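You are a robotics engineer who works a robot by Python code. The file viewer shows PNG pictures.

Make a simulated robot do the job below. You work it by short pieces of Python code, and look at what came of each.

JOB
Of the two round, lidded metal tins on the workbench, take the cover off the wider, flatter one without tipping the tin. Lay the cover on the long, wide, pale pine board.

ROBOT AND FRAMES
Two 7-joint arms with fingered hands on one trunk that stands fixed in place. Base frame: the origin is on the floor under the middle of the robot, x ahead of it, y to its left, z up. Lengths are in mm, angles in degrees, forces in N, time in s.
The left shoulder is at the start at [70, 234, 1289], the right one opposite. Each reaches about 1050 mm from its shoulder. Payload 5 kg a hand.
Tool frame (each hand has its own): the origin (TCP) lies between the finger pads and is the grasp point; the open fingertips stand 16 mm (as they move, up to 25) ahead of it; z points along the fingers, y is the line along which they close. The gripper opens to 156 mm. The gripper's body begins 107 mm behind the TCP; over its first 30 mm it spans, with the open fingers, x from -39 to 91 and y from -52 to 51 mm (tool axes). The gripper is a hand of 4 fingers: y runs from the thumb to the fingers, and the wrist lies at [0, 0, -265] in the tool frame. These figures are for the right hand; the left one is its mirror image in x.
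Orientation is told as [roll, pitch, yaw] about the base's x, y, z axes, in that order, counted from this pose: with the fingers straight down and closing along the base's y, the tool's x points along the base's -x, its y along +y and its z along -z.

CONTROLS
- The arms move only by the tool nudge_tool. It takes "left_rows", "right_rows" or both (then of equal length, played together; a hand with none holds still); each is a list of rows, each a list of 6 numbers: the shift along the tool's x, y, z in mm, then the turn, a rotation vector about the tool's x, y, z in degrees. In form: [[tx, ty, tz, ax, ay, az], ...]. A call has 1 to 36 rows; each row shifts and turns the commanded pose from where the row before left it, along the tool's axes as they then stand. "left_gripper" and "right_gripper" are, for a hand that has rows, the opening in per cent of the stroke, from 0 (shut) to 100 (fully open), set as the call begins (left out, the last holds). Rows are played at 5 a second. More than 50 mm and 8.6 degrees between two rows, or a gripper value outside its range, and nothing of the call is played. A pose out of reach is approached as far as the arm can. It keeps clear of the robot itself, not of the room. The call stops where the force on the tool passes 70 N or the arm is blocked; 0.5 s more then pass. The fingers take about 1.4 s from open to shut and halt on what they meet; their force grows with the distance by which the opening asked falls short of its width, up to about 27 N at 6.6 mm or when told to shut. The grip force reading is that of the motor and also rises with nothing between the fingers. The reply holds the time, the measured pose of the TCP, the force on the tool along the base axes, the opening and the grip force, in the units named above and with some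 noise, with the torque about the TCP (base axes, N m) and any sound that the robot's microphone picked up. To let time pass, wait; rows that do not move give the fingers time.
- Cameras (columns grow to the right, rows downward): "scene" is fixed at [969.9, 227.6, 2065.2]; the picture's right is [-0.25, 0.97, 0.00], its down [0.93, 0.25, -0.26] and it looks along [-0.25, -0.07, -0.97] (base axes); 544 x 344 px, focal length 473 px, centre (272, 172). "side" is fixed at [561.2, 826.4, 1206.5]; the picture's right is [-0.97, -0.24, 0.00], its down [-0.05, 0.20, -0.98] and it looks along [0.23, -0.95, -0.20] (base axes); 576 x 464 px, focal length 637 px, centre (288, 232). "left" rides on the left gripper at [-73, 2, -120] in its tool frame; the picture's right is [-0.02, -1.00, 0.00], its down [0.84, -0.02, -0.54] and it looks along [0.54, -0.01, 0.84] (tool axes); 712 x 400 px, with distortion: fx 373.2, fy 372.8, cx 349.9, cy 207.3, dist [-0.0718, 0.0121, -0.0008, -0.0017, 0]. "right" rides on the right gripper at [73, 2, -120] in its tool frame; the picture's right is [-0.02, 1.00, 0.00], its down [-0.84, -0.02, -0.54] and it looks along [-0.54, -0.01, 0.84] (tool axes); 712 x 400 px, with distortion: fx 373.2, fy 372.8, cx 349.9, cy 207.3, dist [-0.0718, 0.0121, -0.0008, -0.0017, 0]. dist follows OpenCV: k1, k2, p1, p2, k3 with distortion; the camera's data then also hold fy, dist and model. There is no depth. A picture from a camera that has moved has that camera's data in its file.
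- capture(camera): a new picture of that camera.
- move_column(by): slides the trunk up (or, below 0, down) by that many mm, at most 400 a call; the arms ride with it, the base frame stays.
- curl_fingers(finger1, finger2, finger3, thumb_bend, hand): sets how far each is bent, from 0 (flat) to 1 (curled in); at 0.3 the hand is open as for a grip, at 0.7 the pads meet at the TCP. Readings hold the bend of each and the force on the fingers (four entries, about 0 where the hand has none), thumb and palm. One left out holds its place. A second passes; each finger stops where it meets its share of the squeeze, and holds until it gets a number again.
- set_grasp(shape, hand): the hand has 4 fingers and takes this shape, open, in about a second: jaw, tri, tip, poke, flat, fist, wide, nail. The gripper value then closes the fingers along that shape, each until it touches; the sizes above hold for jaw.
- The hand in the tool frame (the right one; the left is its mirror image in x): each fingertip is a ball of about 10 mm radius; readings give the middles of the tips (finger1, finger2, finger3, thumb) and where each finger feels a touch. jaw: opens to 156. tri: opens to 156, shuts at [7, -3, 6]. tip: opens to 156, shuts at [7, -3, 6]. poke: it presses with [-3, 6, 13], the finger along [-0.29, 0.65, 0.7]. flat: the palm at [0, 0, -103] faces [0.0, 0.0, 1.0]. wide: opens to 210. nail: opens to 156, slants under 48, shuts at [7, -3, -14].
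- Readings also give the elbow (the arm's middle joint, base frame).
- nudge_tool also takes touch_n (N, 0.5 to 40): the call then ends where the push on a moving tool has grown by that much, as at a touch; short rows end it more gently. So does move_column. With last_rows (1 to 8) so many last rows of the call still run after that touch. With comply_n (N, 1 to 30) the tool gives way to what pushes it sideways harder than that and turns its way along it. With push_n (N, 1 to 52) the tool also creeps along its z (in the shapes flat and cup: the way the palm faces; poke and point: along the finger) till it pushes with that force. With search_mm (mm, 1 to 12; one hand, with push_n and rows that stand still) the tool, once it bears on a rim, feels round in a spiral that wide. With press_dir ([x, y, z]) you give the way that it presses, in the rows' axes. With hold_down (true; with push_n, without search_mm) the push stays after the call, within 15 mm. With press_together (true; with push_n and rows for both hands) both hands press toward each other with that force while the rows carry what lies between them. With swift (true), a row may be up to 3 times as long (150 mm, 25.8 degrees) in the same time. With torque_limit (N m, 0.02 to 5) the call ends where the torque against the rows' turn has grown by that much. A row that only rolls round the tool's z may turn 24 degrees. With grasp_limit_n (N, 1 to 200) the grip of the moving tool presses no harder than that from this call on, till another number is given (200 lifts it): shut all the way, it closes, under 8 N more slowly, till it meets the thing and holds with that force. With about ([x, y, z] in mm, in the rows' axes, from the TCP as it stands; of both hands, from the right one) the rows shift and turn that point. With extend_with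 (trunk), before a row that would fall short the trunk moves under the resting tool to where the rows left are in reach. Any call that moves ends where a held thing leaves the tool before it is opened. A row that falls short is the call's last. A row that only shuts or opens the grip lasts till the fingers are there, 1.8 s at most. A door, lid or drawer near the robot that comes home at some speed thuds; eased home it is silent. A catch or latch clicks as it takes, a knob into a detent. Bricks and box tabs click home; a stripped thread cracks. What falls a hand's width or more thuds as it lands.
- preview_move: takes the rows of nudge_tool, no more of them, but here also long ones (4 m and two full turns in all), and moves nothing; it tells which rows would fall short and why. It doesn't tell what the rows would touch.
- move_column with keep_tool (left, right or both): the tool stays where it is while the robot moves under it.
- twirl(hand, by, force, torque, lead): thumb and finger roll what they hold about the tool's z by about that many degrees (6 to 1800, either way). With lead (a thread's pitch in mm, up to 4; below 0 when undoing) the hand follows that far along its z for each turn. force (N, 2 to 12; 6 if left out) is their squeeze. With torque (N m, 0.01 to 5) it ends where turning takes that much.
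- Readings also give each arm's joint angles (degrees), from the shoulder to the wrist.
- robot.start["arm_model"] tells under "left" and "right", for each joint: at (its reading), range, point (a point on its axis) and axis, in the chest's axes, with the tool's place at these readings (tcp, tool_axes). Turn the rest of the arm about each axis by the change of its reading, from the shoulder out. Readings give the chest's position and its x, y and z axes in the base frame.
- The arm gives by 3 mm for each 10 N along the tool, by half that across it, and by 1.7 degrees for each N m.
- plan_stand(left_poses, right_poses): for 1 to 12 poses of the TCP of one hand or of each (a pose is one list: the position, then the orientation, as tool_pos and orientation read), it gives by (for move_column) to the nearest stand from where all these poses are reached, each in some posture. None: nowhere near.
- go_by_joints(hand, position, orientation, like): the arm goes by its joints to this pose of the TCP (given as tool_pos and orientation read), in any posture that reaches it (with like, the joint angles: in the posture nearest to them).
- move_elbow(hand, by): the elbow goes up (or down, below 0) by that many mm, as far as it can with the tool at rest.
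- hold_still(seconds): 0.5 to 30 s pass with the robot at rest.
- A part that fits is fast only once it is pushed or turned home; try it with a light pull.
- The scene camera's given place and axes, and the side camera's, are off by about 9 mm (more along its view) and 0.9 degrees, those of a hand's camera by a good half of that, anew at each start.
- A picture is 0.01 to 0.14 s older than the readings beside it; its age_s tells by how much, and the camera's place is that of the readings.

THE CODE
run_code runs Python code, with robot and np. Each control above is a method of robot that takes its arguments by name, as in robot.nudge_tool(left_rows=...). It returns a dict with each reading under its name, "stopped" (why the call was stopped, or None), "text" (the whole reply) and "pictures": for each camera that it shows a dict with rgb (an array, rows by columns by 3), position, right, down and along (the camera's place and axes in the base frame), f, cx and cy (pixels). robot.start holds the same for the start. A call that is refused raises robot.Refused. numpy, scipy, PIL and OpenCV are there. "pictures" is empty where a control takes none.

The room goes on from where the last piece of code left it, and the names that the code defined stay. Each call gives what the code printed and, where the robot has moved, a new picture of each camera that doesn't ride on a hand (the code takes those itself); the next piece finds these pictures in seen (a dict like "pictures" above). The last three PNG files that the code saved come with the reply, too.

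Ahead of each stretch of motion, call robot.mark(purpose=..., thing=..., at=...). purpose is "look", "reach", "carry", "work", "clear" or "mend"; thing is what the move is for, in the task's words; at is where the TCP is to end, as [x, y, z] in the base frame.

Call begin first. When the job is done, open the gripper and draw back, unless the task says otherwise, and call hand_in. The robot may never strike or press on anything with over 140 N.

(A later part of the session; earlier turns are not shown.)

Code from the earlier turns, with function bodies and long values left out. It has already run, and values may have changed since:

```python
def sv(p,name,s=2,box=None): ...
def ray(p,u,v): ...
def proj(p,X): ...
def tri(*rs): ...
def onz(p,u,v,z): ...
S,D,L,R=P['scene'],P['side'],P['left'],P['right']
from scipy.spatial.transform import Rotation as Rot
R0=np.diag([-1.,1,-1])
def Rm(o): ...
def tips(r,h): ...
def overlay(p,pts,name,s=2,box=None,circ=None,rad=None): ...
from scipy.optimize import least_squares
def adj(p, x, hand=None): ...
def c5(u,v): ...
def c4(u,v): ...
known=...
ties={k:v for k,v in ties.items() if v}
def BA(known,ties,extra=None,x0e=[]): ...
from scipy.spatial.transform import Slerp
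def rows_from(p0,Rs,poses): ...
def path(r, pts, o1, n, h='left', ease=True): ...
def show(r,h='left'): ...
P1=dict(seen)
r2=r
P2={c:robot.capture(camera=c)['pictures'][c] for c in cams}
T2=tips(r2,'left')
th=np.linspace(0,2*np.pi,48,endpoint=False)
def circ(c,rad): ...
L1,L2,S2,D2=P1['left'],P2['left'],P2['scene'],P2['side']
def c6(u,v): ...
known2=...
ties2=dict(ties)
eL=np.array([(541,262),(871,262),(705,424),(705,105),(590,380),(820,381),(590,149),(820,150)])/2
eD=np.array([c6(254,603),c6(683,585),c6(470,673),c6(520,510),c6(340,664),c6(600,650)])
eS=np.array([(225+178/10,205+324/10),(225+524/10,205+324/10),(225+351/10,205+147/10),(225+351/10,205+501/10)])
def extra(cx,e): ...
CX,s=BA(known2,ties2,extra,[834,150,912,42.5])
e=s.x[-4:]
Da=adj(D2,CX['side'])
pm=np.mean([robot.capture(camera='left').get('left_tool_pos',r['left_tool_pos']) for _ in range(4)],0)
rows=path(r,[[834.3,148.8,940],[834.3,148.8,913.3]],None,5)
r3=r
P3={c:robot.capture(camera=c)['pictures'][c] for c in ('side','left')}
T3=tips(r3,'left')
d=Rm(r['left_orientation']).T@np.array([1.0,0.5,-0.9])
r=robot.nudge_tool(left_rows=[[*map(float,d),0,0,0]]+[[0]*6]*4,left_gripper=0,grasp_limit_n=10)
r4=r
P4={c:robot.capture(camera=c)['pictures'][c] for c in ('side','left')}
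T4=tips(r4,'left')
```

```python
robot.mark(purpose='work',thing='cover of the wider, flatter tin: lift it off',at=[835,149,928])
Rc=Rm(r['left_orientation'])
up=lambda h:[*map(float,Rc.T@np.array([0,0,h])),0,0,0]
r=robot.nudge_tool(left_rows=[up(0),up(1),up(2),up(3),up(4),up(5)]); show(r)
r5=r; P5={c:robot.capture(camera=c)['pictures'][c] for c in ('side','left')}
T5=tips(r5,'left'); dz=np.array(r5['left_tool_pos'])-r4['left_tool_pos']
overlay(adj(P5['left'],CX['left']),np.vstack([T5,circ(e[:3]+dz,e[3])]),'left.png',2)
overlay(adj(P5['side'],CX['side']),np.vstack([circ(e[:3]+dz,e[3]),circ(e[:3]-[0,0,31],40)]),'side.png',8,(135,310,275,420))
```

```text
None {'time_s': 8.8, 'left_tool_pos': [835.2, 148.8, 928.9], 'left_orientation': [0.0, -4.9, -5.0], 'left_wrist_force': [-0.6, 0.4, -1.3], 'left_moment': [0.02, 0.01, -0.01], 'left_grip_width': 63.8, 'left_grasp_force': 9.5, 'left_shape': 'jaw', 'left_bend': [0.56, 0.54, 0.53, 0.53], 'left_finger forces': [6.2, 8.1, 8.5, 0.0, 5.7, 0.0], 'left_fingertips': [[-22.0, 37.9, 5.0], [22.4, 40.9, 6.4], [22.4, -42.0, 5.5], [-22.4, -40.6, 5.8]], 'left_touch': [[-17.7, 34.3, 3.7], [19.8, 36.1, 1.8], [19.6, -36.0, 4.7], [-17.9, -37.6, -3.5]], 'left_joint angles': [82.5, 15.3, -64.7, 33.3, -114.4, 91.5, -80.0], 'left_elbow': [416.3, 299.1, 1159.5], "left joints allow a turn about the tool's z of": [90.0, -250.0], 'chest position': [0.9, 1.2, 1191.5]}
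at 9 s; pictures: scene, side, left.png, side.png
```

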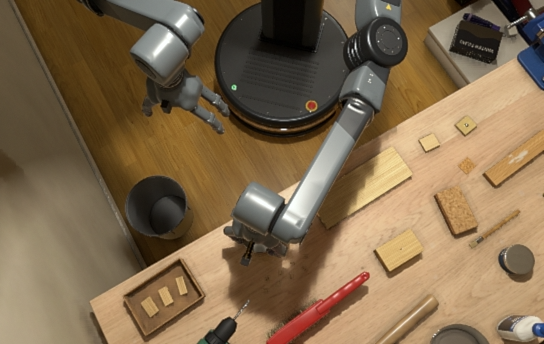

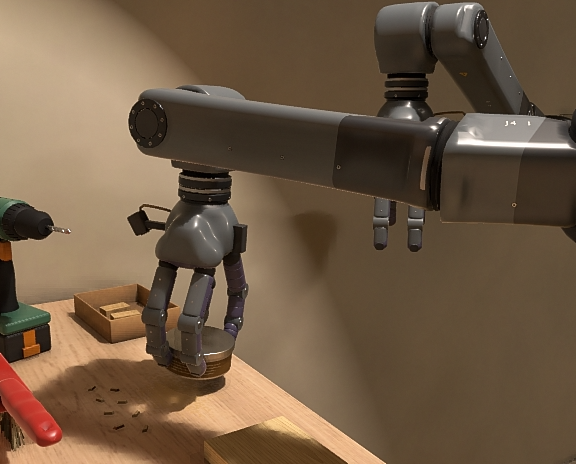

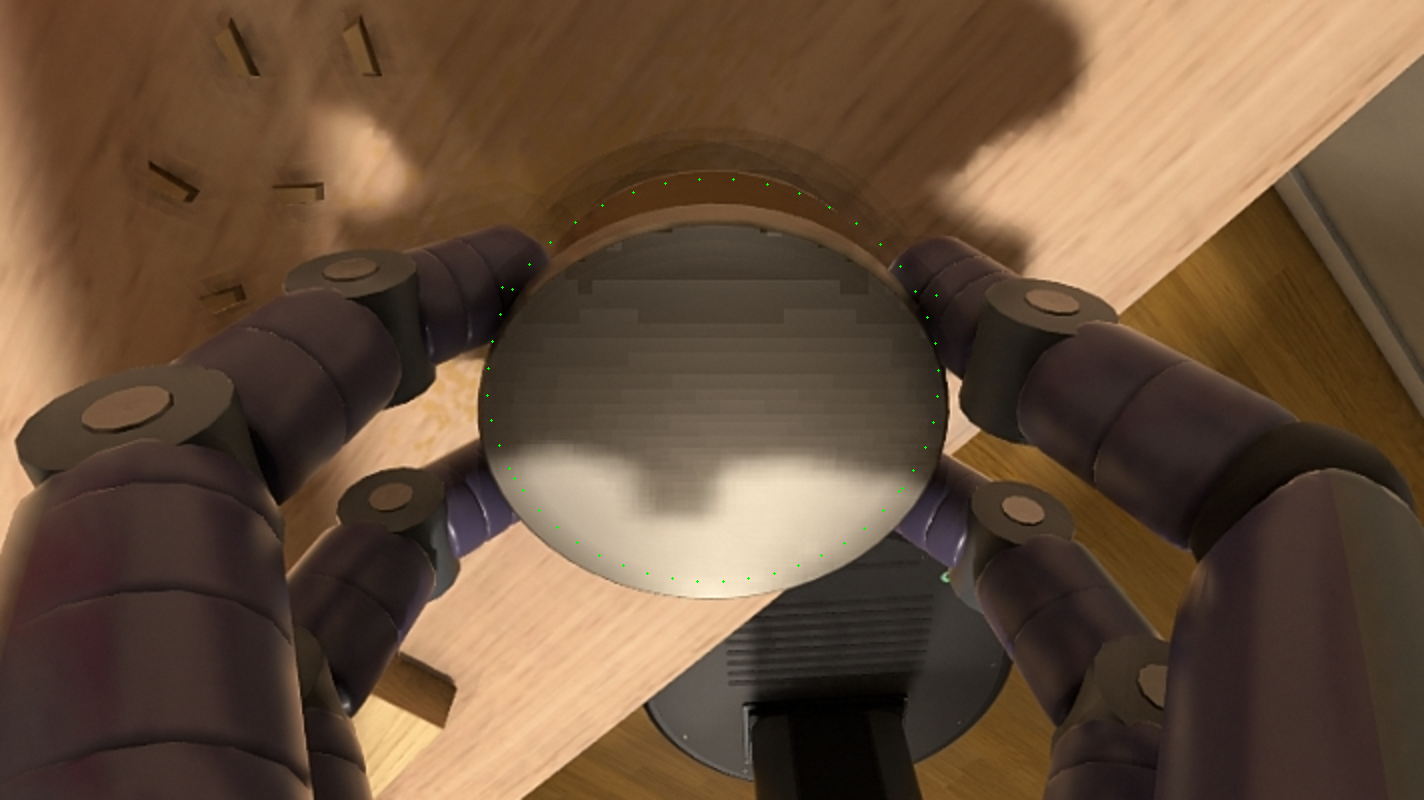

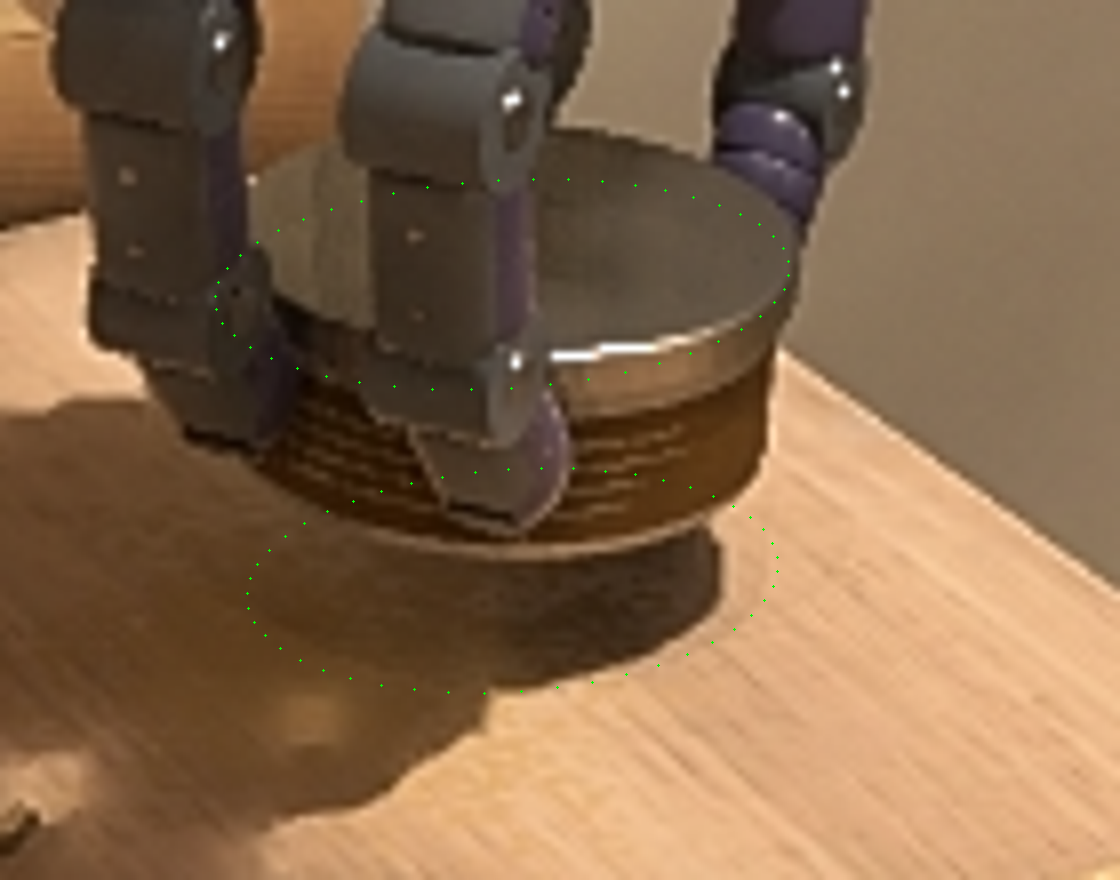

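```python
L5=adj(P5['left'],CX['left']);D5=adj(P5['side'],CX['side'])
def c8(u,v): return (135+u/8,310+v/8)
def onplane(p,u,v,c,n):
    o,d=ray(p,u,v);return o+d*((c-o)@n)/(d@n)
def nrm(a,b):
    n=np.array([a,b,1.]);return n/np.linalg.norm(n)
def fitcirc(obs,rad,x0):
    def f(x):
        n=nrm(*x[3:]);return np.array([np.linalg.norm(onplane(p,u,v,x[:3],n)-x[:3])-rad for p,(u,v) in obs])
    s=least_squares(f,x0);return s.x,s.fun
def circn(x,rad,dz=0):
    n=nrm(*x[3:]);a=np.cross([0,1,0],n);a/=np.linalg.norm(a);b=np.cross(n,a)
    return x[:3]+dz*n+rad*(np.outer(np.cos(th),a)+np.outer(np.sin(th),b))
obs=[(L5,(u/2,v/2)) for u,v in [(479,405),(947,405),(713,599),(713,224),(560,559),(866,556),(580,265),(850,265)]]+[(D5,c8(*q)) for q in [(600,356),(700,336),(792,262),(560,128),(700,160),(300,152),(320,318)]]
x5,f5=fitcirc(obs,42.7,[835,149,934,0,0]);print(x5[:3],np.degrees(x5[3:]),f5)
overlay(L5,np.vstack([circn(x5,42.7),circn(x5,42.7,-9.5),circn(x5,40,-31)]),'left.png',3,(200,60,520,320))
overlay(D5,np.vstack([circn(x5,42.7),circn(x5,42.7,-9.5),circn(x5,40,-31)]),'side.png',8,(135,310,275,420))
# finger joint pins (finger1) in the tool frame
for rr,p,uvs in ((robot.start,L,[(143,281),(40,427)]),(r2,L2,[(235,276),(38,428)]),(r4,P4['left'],[(315,272),(98,414)])):
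    Rc=Rm(rr['left_orientation']);c=np.array(rr['left_tool_pos']);q=adj(p,CX['left'])
    print(rr['left_grip_width'],[Rc.T@(onplane(q,u/2,v/2,c+Rc@[-34,0,0],Rc[:,0])-c) for u,v in uvs])
# bench edge
for uv in [(1315,0),(640,600),(330,790)]: print('edge',onz(adj(L2,CX['left']),uv[0]/2,uv[1]/2,881))
for pit in (-3,-2,-1,0,1,3):
    rw=path(r,[[835,149,914]],[0,pit,-5],3)
    print(pit,robot.preview_move(left_rows=rw)['text'][:200])
```

```text
[831.8 149.1 936. ] [-6.7  0.7] [-0.8  0.4 -0.5 -0.6  0.3  0.9 -1.7 -1.   0.2 -0.8 -2.  -0.5 -0.5  0.6
  0.9]
155.6 [array([-34. ,  83.1, -23. ]), array([-34. ,  70.5, -59.9])]
100.1 [array([-34. ,  68.5, -23.5]), array([-34. ,  68.7, -62.1])]
73.4 [array([-34. ,  58.7, -19.1]), array([-34. ,  65.4, -57.2])]
edge [894.7 -19.4 881. ]
edge [699.5 181.6 881. ]
edge [587.1 341.4 881. ]
-3 every row is in reach
left fingertips at the last pose, as now bent (base frame): [[860.0, 185.0, 910.0], [817.0, 192.0, 906.0], [809.0, 110.0, 906.0], [853.0, 107.0, 910.0]]
-2 every row is in reach
left fingertips at the last pose, as now bent (base frame): [[860.0, 185.0, 909.0], [817.0, 192.0, 907.0], [809.0, 110.0, 907.0], [853.0, 107.0, 909.0]]
-1 every row is in reach
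left fingertips at the last pose, as now bent (base frame): [[860.0, 185.0, 909.0], [816.0, 192.0, 907.0], [809.0, 110.0, 907.0], [853.0, 107.0, 909.0]]
0 every row is in reach
left fingertips at the last pose, as now bent (base frame): [[860.0, 185.0, 909.0], [816.0, 192.0, 907.0], [809.0, 110.0, 908.0], [853.0, 107.0, 909.0]]
1 every row is in reach
left fingertips at the last pose, as now bent (base frame): [[860.0, 185.0, 908.0], [816.0, 192.0, 908.0], [809.0, 110.0, 908.0], [853.0, 107.0, 908.0]]
3 every row is in reach
left fingertips at the last pose, as now bent (base frame): [[860.0, 185.0, 907.0], [816.0, 192.0, 909.0], [809.0, 110.0, 909.0], [853.0, 107.0, 908.0]]
at 9 s; pictures: scene, side, left.png, side.png
```

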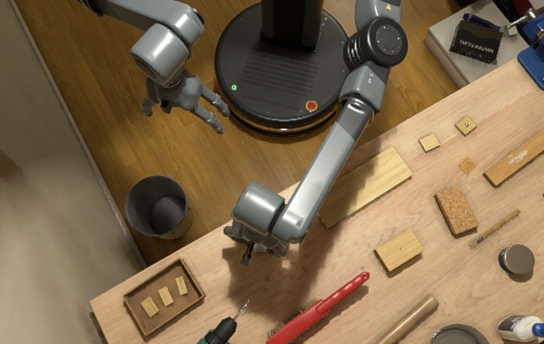

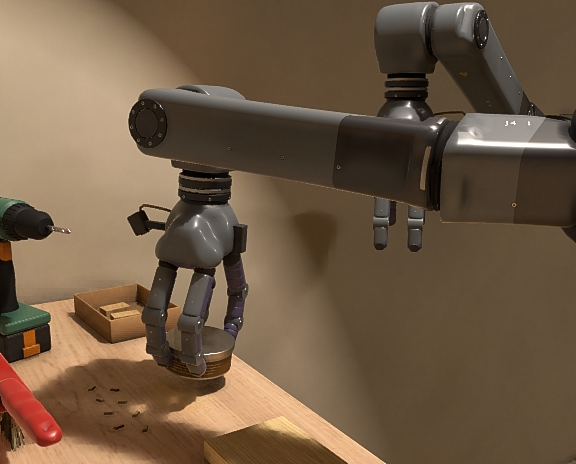

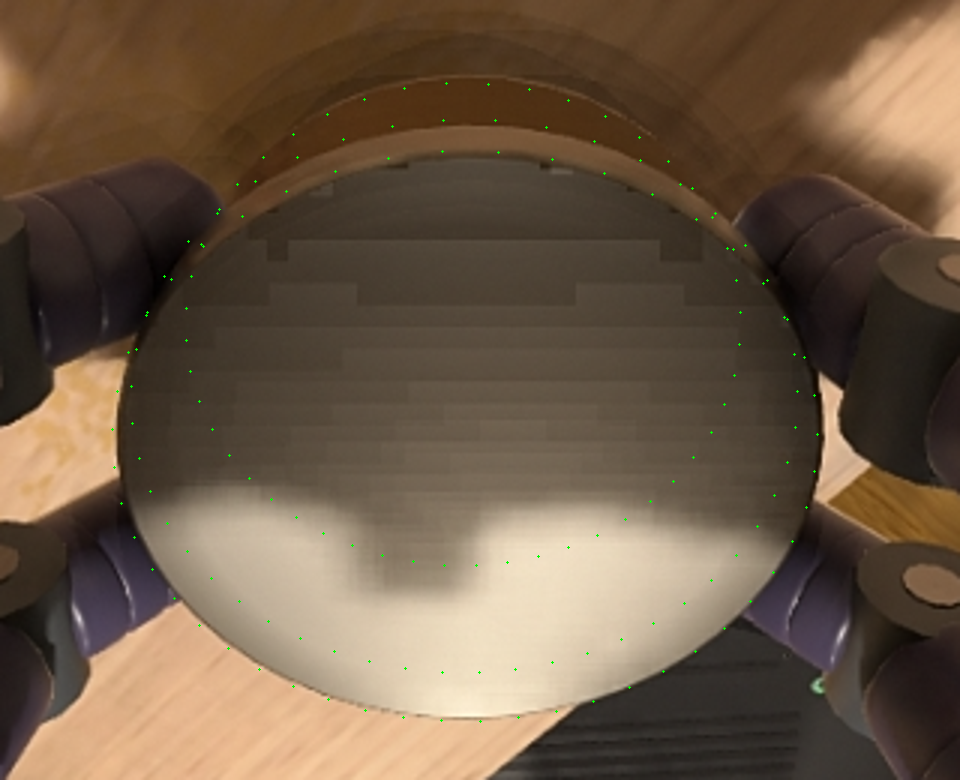

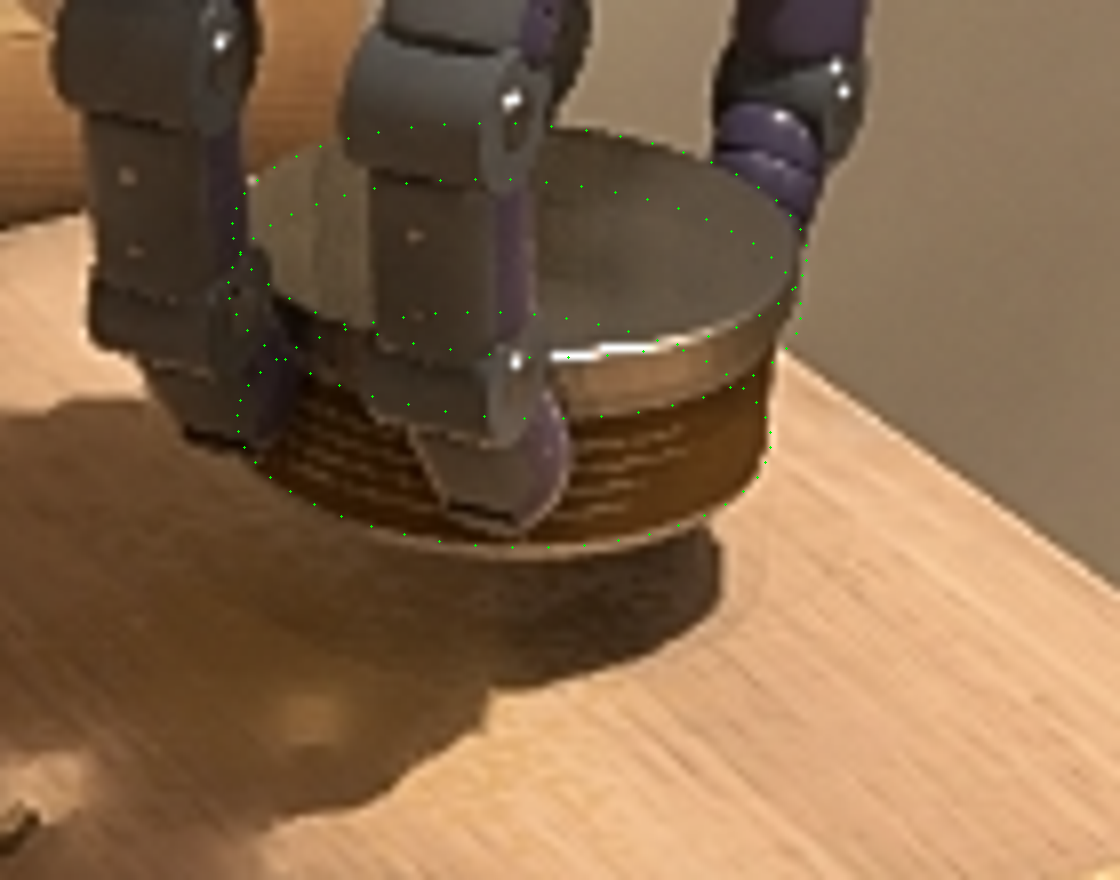

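```python
def fing(w):
    W=[63,73,100,156]
    f=lambda a:np.interp(w,W,a)
    return [(f([41,46,61,88]),6),(f([54,58,68,83]),f([-18,-19,-22,-22])),(f([64,65,68,70]),-59),(40,-103)]
def hand_pts(hand,pos,Rc,w_cam,w_far):
    sx=1 if hand=='right' else -1
    pts=[]
    for x,w in ((22*sx,w_cam),(-22*sx,w_far)):
        J=fing(w)
        for sy in (1,-1):
            for (a,b),(ra,rb) in zip(zip(J[:-1],J[1:]),((10,14),(14,15),(15,14))):
                for t in np.linspace(0,1,8): pts.append([x,sy*(a[0]+(b[0]-a[0])*t),a[1]+(b[1]-a[1])*t,ra+(rb-ra)*t])
    for x in np.linspace(-30,30,5):
        for y in np.linspace(-42,42,6):
            for z in (-117,-135,-152): pts.append([x,y,z,15])
    for z in (-115,-130,-145): pts.append([-38*sx,0,z,15])
    for x,z in ((55,-125),(75,-118),(80,-132)): pts.append([x*sx,0,z,16])
    for z in (-185,-210): pts.append([0,0,z,40])
    pts.append([0,0,-265,60])
    pts=np.array(pts,float);pts[:,:3]=pts[:,:3]@Rc.T+pos
    return pts
def clr(A,B):
    d=np.linalg.norm(A[:,None,:3]-B[None,:,:3],axis=2)-A[:,None,3]-B[None,:,3]
    return d.min()
def Rright(a,t,camup=True):
    a,t=np.radians(a),np.radians(t)
    z=np.array([np.cos(t)*np.cos(a),np.cos(t)*np.sin(a),-np.sin(t)]);x=np.array([np.sin(t)*np.cos(a),np.sin(t)*np.sin(a),np.cos(t)])*(1 if camup else -1)
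    return np.stack([x,np.cross(z,x),z],1)
def Ori(Rc): return list(map(float,Rot.from_matrix(Rc@R0).as_euler('xyz',degrees=True)))
C=np.array([827,151,891.5])
for a in (40,45,50,55,60):
  for t in (8,12):
    Rr=Rright(a,t);pr=C-Rr@[-22,0,6]
    s=''
    for yaw in (a-90,a-80,a-70,-5):
        A=hand_pts('left',np.array([827,151,914.]),Rm([0,0,yaw]),95,95);B=hand_pts('right',pr,Rr,156,74)
        s+=' yaw %d: %.0f'%(yaw,clr(A,B))
    print(a,t,s)
for a in (45,55):
  for cu in (True,False):
    Rr=Rright(a,10,cu);pr=C-Rr@[-22 if cu else 22,0,6]
    pre=pr-Rr[:,2]*110
    rr=dict(r); rw=path(rr,[[600,-60,1000],pre-Rr[:,2]*50,pre],Ori(Rr),24,h='right')+[[0,0,55,0,0,0]]*2
    print(a,cu,pr,np.round(Ori(Rr),1),robot.preview_move(right_rows=rw)['text'])
```

```text
40 8  yaw -50: 6 yaw -40: -0 yaw -30: -5 yaw -5: -12
40 12  yaw -50: 3 yaw -40: -3 yaw -30: -8 yaw -5: -14
45 8  yaw -45: 6 yaw -35: -0 yaw -25: -5 yaw -5: -12
45 12  yaw -45: 3 yaw -35: -3 yaw -25: -8 yaw -5: -13
50 8  yaw -40: 6 yaw -30: -0 yaw -20: -5 yaw -5: -10
50 12  yaw -40: 3 yaw -30: -3 yaw -20: -8 yaw -5: -12
55 8  yaw -35: 6 yaw -25: -0 yaw -15: -5 yaw -5: -8
55 12  yaw -35: 3 yaw -25: -3 yaw -15: -8 yaw -5: -10
60 8  yaw -30: 6 yaw -20: -0 yaw -10: -5 yaw -5: -7
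60 12  yaw -30: 3 yaw -20: -3 yaw -10: -8 yaw -5: -9
45 True [825.5 149.5 914.2] [  -0.   80. -135.] every row is in reach
right fingertips at the last pose, as now bent (base frame): [[894.0, 94.0, 935.0], [889.0, 89.0, 891.0], [766.0, 212.0, 891.0], [771.0, 217.0, 935.0]]
45 False [825.5 149.5 914.2] [  0. -80.  45.] every row is in reach
right fingertips at the last pose, as now bent (base frame): [[766.0, 212.0, 892.0], [771.0, 217.0, 935.0], [894.0, 94.0, 935.0], [889.0, 88.0, 891.0]]
55 True [825.8 149.3 914.2] [   0.   80. -125.] every row is in reach
right fingertips at the last pose, as now bent (base frame): [[903.0, 106.0, 935.0], [899.0, 100.0, 891.0], [756.0, 200.0, 891.0], [761.0, 206.0, 935.0]]
55 False [825.8 149.3 914.2] [ -0. -80.  55.] every row is in reach
right fingertips at the last pose, as now bent (base frame): [[756.0, 200.0, 891.0], [761.0, 206.0, 935.0], [903.0, 106.0, 935.0], [899.0, 100.0, 891.0]]
at 9 s; pictures: scene, side
```

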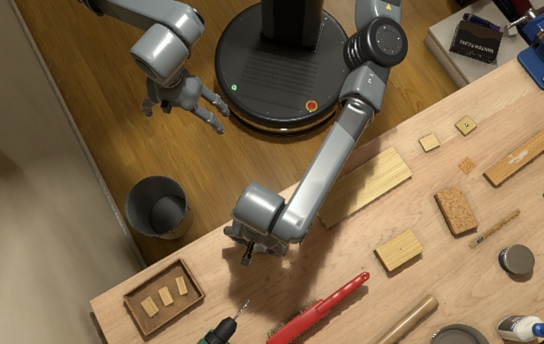

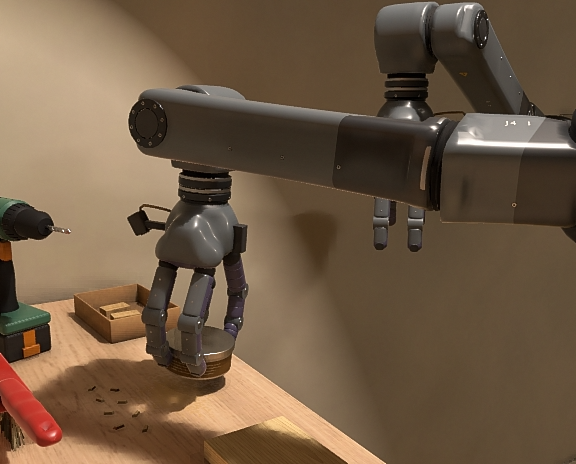

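```python
robot.mark(purpose='mend',thing='wider, flatter tin: set it back on the bench',at=[829.5,151,904.6])
p0=np.array(r['left_tool_pos']);Rs=Rm(r['left_orientation'])
R1=Rot.from_euler('y',6.3,degrees=True).as_matrix()@Rs
sl=Slerp([0,1],Rot.from_matrix([Rs,R1]))
poses=[(np.array(q,float),sl(t).as_matrix()) for q,t in [([833.5,149.4,925],.25),([831.5,150.2,920.5],.55),([830,150.8,916],.85),([829.5,151,911.5],1),([829.5,151,908],1),([829.5,151,906],1),([829.5,151,904.5],1),([829.5,151,903],1),([829.5,151,901.5],1)]]
rows=rows_from(p0,Rs,poses)
print(robot.preview_move(left_rows=rows)['text'])
r=robot.nudge_tool(left_rows=rows,touch_n=2.5); show(r)
r6=r; P6={c:robot.capture(camera=c)['pictures'][c] for c in ('side','left')}
L6=adj(P6['left'],CX['left']);D6=adj(P6['side'],CX['side'])
c=np.array([827,151,912.])
overlay(L6,circ(c,42.7),'left.png',2)
overlay(D6,np.vstack([circ(c,42.7),circ(c-[0,0,31.5],40)]),'side.png',8,(135,310,275,420))
```

```text
every row is in reach
left fingertips at the last pose, as now bent (base frame): [[854.0, 187.0, 895.0], [810.0, 194.0, 895.0], [803.0, 111.0, 896.0], [847.0, 108.0, 896.0]]
stopped in row 9 (left hand): the force on the tool changed by as much as was asked; the commanded pose now lies on the row's line, as far along as the tool got {'time_s': 11.1, 'left_tool_pos': [829.9, 150.0, 904.6], 'left_orientation': [-0.4, 1.1, -4.9], 'left_wrist_force': [0.1, 0.3, -1.2], 'left_moment': [0.02, 0.01, 0.02], 'left_grip_width': 63.8, 'left_grasp_force': 9.9, 'left_shape': 'jaw', 'left_bend': [0.56, 0.54, 0.54, 0.53], 'left_finger forces': [6.5, 8.1, 8.2, 0.1, 5.6, 0.1], 'left_fingertips': [[-22.0, 37.9, 5.0], [22.4, 40.9, 6.4], [22.4, -42.0, 5.5], [-22.4, -40.3, 5.1]], 'left_touch': [[-17.6, 34.1, 5.0], [18.4, 37.0, 2.6], [19.9, -36.3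, 5.6], [-18.0, -37.4, -3.0]], 'left_joint angles': [84.1, 8.0, -65.0, 18.3, -114.3, 92.8, -86.3], 'left_elbow': [418.3, 256.6, 1170.3], "left joints allow a turn about the tool's z of": [80.0, -260.0], 'chest position': [0.7, 1.1, 1191.5]}
at 11 s; pictures: scene, side, left.png, side.png
```

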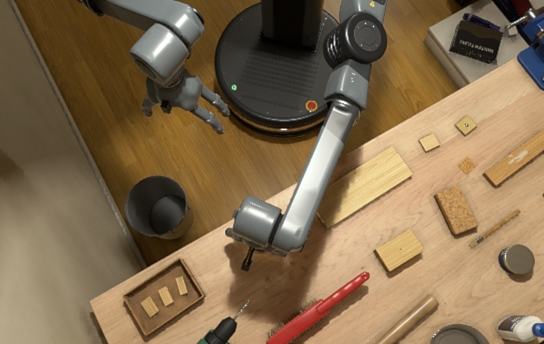

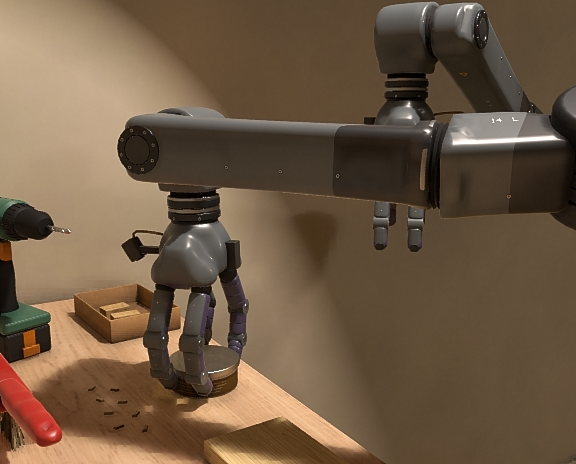

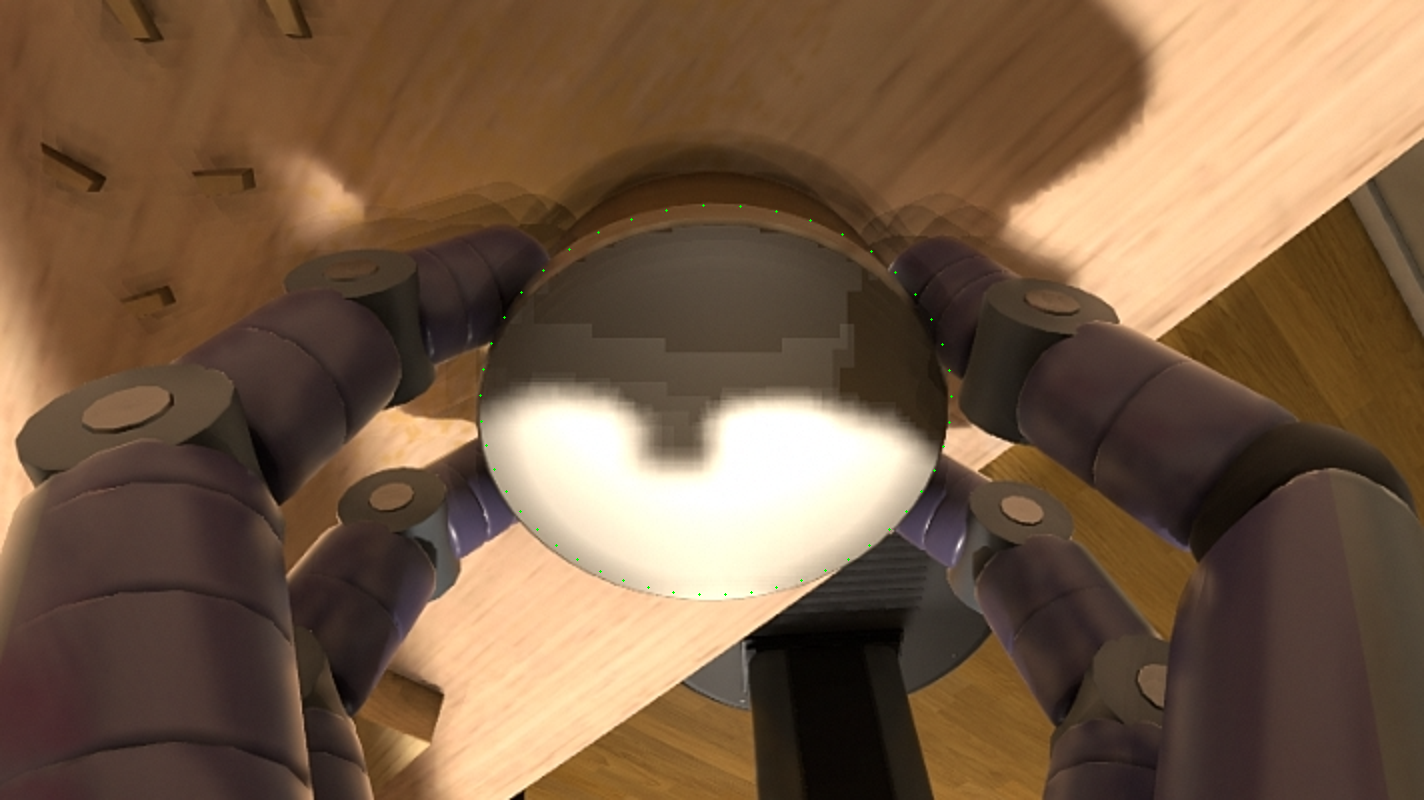

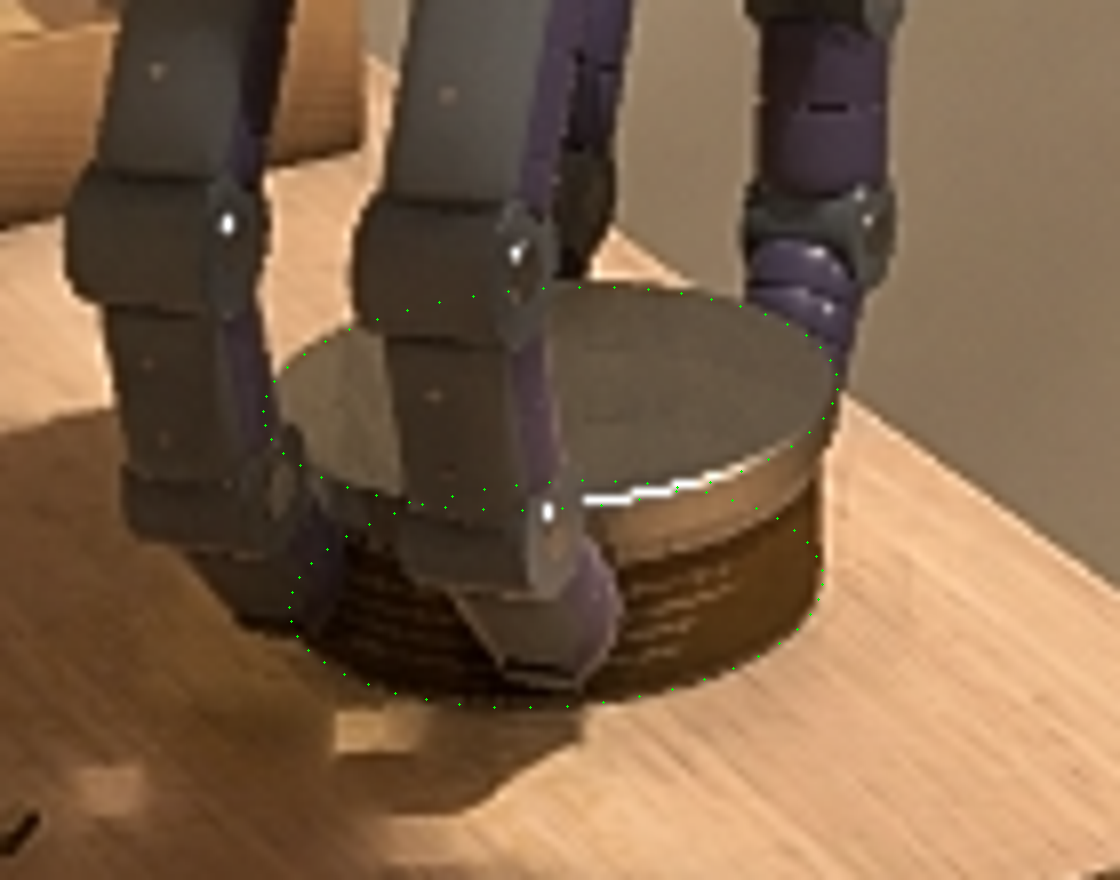

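```python
C=np.array([825.5,150,891.5])
Rr=Rright(50,6);pr=C-Rr@[-22,0,6];pre=pr-Rr[:,2]*60
N=22
ez=lambda t:0.3*t+0.7*(3*t*t-2*t**3)
pR=np.array(r['right_tool_pos']);RR=Rm(r['right_orientation'])
slr=Slerp([0,1],Rot.from_matrix([RR,Rr]))
ctrl=np.array([pR,[620,-80,985],pre-Rr[:,2]*110,pre])
def bez(Cc,t):
    B=np.array(Cc,float)
    while len(B)>1: B=B[:-1]*(1-t)+B[1:]*t
    return B[0]
posR=[(bez(ctrl,ez(i/N)),slr(ez(min(1,i/(N-1))).__min__() if False else min(1,ez(min(1,i/(N-1))))).as_matrix()) for i in range(1,N+1)]
pL=np.array(r['left_tool_pos']);RL=Rm(r['left_orientation']);RL1=Rm([0,0,-40]);pL1=np.array([825.5,150,914.])
sll=Slerp([0,1],Rot.from_matrix([RL,RL1]))
posL=[]
for i in range(1,N+1):
    t=min(1,ez(np.clip((i-4)/12,0,1)));posL.append((pL+(pL1-pL)*t,sll(t).as_matrix()))
def bench_clr(A):
    s=(A[:,0]-699.5)*0.717+(A[:,1]-181.6)*0.697
    dz=np.maximum(A[:,2]-881,0);ds=np.maximum(-s,0)
    return (np.hypot(dz,ds)-A[:,3]).min()
for (a,Ra_),(b,Rb) in zip(posL,posR):
    B=hand_pts('right',b,Rb,112,112)
    print(b,b-265*Rb[:,2],round(clr(hand_pts('left',a,Ra_,92,92),B)),round(bench_clr(B)))
rowsL=rows_from(pL,RL,posL);rowsR=rows_from(pR,RR,posR)
print(np.linalg.norm(np.array(rowsR)[:,:3],axis=1).max(),np.linalg.norm(np.array(rowsR)[:,3:],axis=1).max())
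print(robot.preview_move(left_rows=rowsL+[[0]*6]*2,right_rows=rowsR+[[0,0,30,0,0,0]]*2)['text'])
print(clr(hand_pts('left',pL1,RL1,92,92),hand_pts('right',pr,Rr,112,74)))
```

```text
[ 611.   -83.1 1036.4] [ 614.1  -91.2 1301.3] 177 229
[ 612.1  -82.4 1032.2] [ 620.  -102.4 1296.3] 174 225
[ 614.   -81.  1026.9] [ 627.1 -116.5 1289.2] 170 221
[ 617.   -78.6 1020.6] [ 634.9 -132.8 1279.4] 165 215
[ 621.1  -75.  1013.5] [ 642.7 -150.5 1266.5] 158 207
[ 626.6  -69.8 1005.7] [ 649.9 -168.6 1250.5] 146 198
[633.6 -63.1 997.4] [ 655.9 -186.  1231.1] 134 187
[642.  -54.8 988.9] [ 660.1 -201.7 1208.7] 120 174
[651.8 -44.9 980.3] [ 662.2 -214.6 1183.6] 108 160
[662.8 -33.6 971.9] [ 662.1 -223.7 1156.5] 97 145
[674.8 -21.1 963.7] [ 659.8 -228.3 1128.3] 83 129
[687.5  -7.7 956.1] [ 655.5 -228.  1099.9] 70 113
[700.5   6.3 949. ] [ 649.8 -222.8 1072.3] 56 96
[713.6  20.4 942.7] [ 643.3 -213.1 1046.4] 40 79
[726.3  34.5 937.3] [ 636.3 -199.6 1023. ] 29 63
[738.4  47.9 932.6] [ 629.6 -183.4 1002.6] 22 49
[749.6  60.6 928.9] [ 623.6 -165.6  985.5] 19 35
[759.6  72.  925.9] [ 618.6 -147.6  971.7] 18 24
[768.3  82.1 923.6] [ 614.9 -130.7  961.1] 18 15
[775.5  90.5 922. ] [ 612.5 -116.1  953.5] 19 10
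[781.   97.  920.9] [ 611.6 -104.9  948.6] 21 7
[784.8 101.5 920.3] [ 615.4 -100.4  948. ] 21 6
20.354849507071954 9.219046015199616
every row is in reach
left fingertips at the last pose, as now bent (base frame): [[866.0, 166.0, 908.0], [834.0, 197.0, 907.0], [781.0, 133.0, 908.0], [816.0, 107.0, 909.0]]
right fingertips at the last pose, as now bent (base frame): [[896.0, 97.0, 935.0], [893.0, 94.0, 892.0], [759.0, 206.0, 892.0], [763.0, 209.0, 935.0]]
7.199110546465109
at 11 s; pictures: scene, side
```

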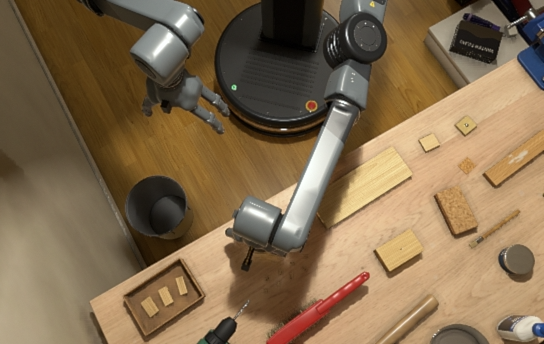

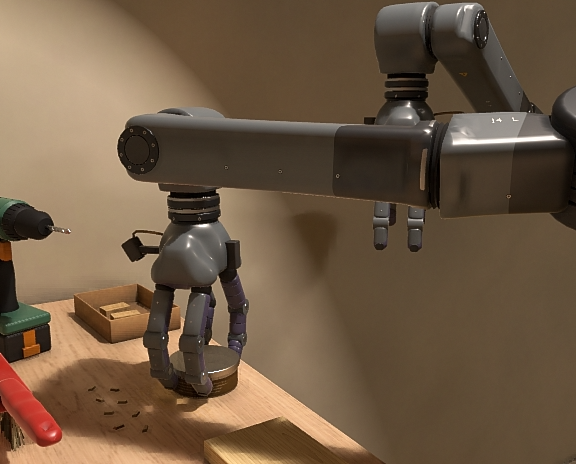

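```python
N=24
pre=pr-Rr[:,2]*70+[0,0,7]
ctrl=np.array([pR,[620,-80,990],pre-Rr[:,2]*100+[0,0,5],pre])
posR=[(bez(ctrl,ez(i/N)),slr(min(1,ez(min(1,i/(N-1))))).as_matrix()) for i in range(1,N+1)]
posL=[]
for i in range(1,N+1):
    t=min(1,ez(np.clip((i-4)/12,0,1)));posL.append((pL+(pL1-pL)*t,sll(t).as_matrix()))
rowsL=rows_from(pL,RL,posL);rowsR=rows_from(pR,RR,posR)
print(np.linalg.norm(np.array(rowsR)[:,3:],axis=1).max())
robot.mark(purpose='reach',thing='body of the wider, flatter tin, to hold it down',at=[float(v) for v in pr])
r=robot.nudge_tool(left_rows=rowsL,right_rows=rowsR,left_gripper=60,right_gripper=72); show(r); show(r,'right')
r7=r; P7={c:robot.capture(camera=c)['pictures'][c] for c in ('side','left','right')}
L7=adj(P7['left'],CX['left']);D7=adj(P7['side'],CX['side']);R7=adj(P7['right'],CX['right'])
c=np.array([825.5,150,912.])
T7=np.vstack([tips(r,'left'),tips(r,'right')]);print(T7)
overlay(L7,np.vstack([circ(c,42.7),T7]),'left.png',2)
overlay(R7,np.vstack([circ(c,42.7),circ(c-[0,0,31.5],40),T7]),'right.png',2)
overlay(D7,np.vstack([circ(c,42.7),circ(c-[0,0,31.5],40),T7]),'side.png',6,(135,270,335,420))
```

```text
8.418213514273651
None {'time_s': 16.4, 'left_tool_pos': [825.3, 151.5, 912.4], 'left_orientation': [-0.3, 0.4, -40.0], 'left_wrist_force': [-0.8, -0.3, 0.6], 'left_moment': [0.01, 0.01, -0.03], 'left_grip_width': 93.0, 'left_grasp_force': 0.0, 'left_shape': 'jaw', 'left_bend': [0.46, 0.46, 0.46, 0.47], 'left_finger forces': [0.0, 0.0, 0.0, 0.0, 0.0, 0.0], 'left_fingertips': [[-22.4, 55.6, 6.4], [21.5, 55.9, 5.9], [21.8, -57.1, 5.9], [-22.3, -55.3, 5.8]], 'left_joint angles': [84.0, 11.2, -66.5, 24.7, -112.7, 94.1, -118.4], 'left_elbow': [419.8, 273.7, 1165.8], "left joints allow a turn about the tool's z of": [50.0, -290.0], 'chest position':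 [1.0, -0.7, 1186.4]}
None {'time_s': 16.4, 'right_tool_pos': [779.3, 94.6, 926.9], 'right_orientation': [0.5, 83.9, -129.5], 'right_wrist_force': [-0.2, 0.5, -0.2], 'right_moment': [0.03, 0.01, -0.02], 'right_grip_width': 108.3, 'right_grasp_force': 0.1, 'right_shape': 'jaw', 'right_bend': [0.41, 0.41, 0.41, 0.43], 'right_finger forces': [0.0, 0.0, 0.0, 0.0, 0.0, 0.1], 'right_fingertips': [[22.6, 66.0, 7.4], [-22.3, 65.7, 6.4], [-21.8, -66.5, 7.7], [22.2, -65.1, 5.8]], 'right_joint angles': [31.4, 25.0, -48.5, 97.2, 48.7, -16.2, 81.1], 'right_elbow': [261.1, -360.2, 919.7], "right joints allow a turn about the tool's z of": [130.0, -360.0], 'chest position': [1.0, -0.7, 1186.4]}
[[878.1 179.7 905.6]
 [844.7 208.1 906.4]
 [771.8 121.8 907. ]
 [806.8  94.8 906.7]
 [836.1  59.7 948.6]
 [832.2  55.4 904.1]
 [731.8 141.4 904.3]
 [734.6 142.7 948.3]]
at 16 s; pictures: scene, side, left.png, right.png, side.png
```

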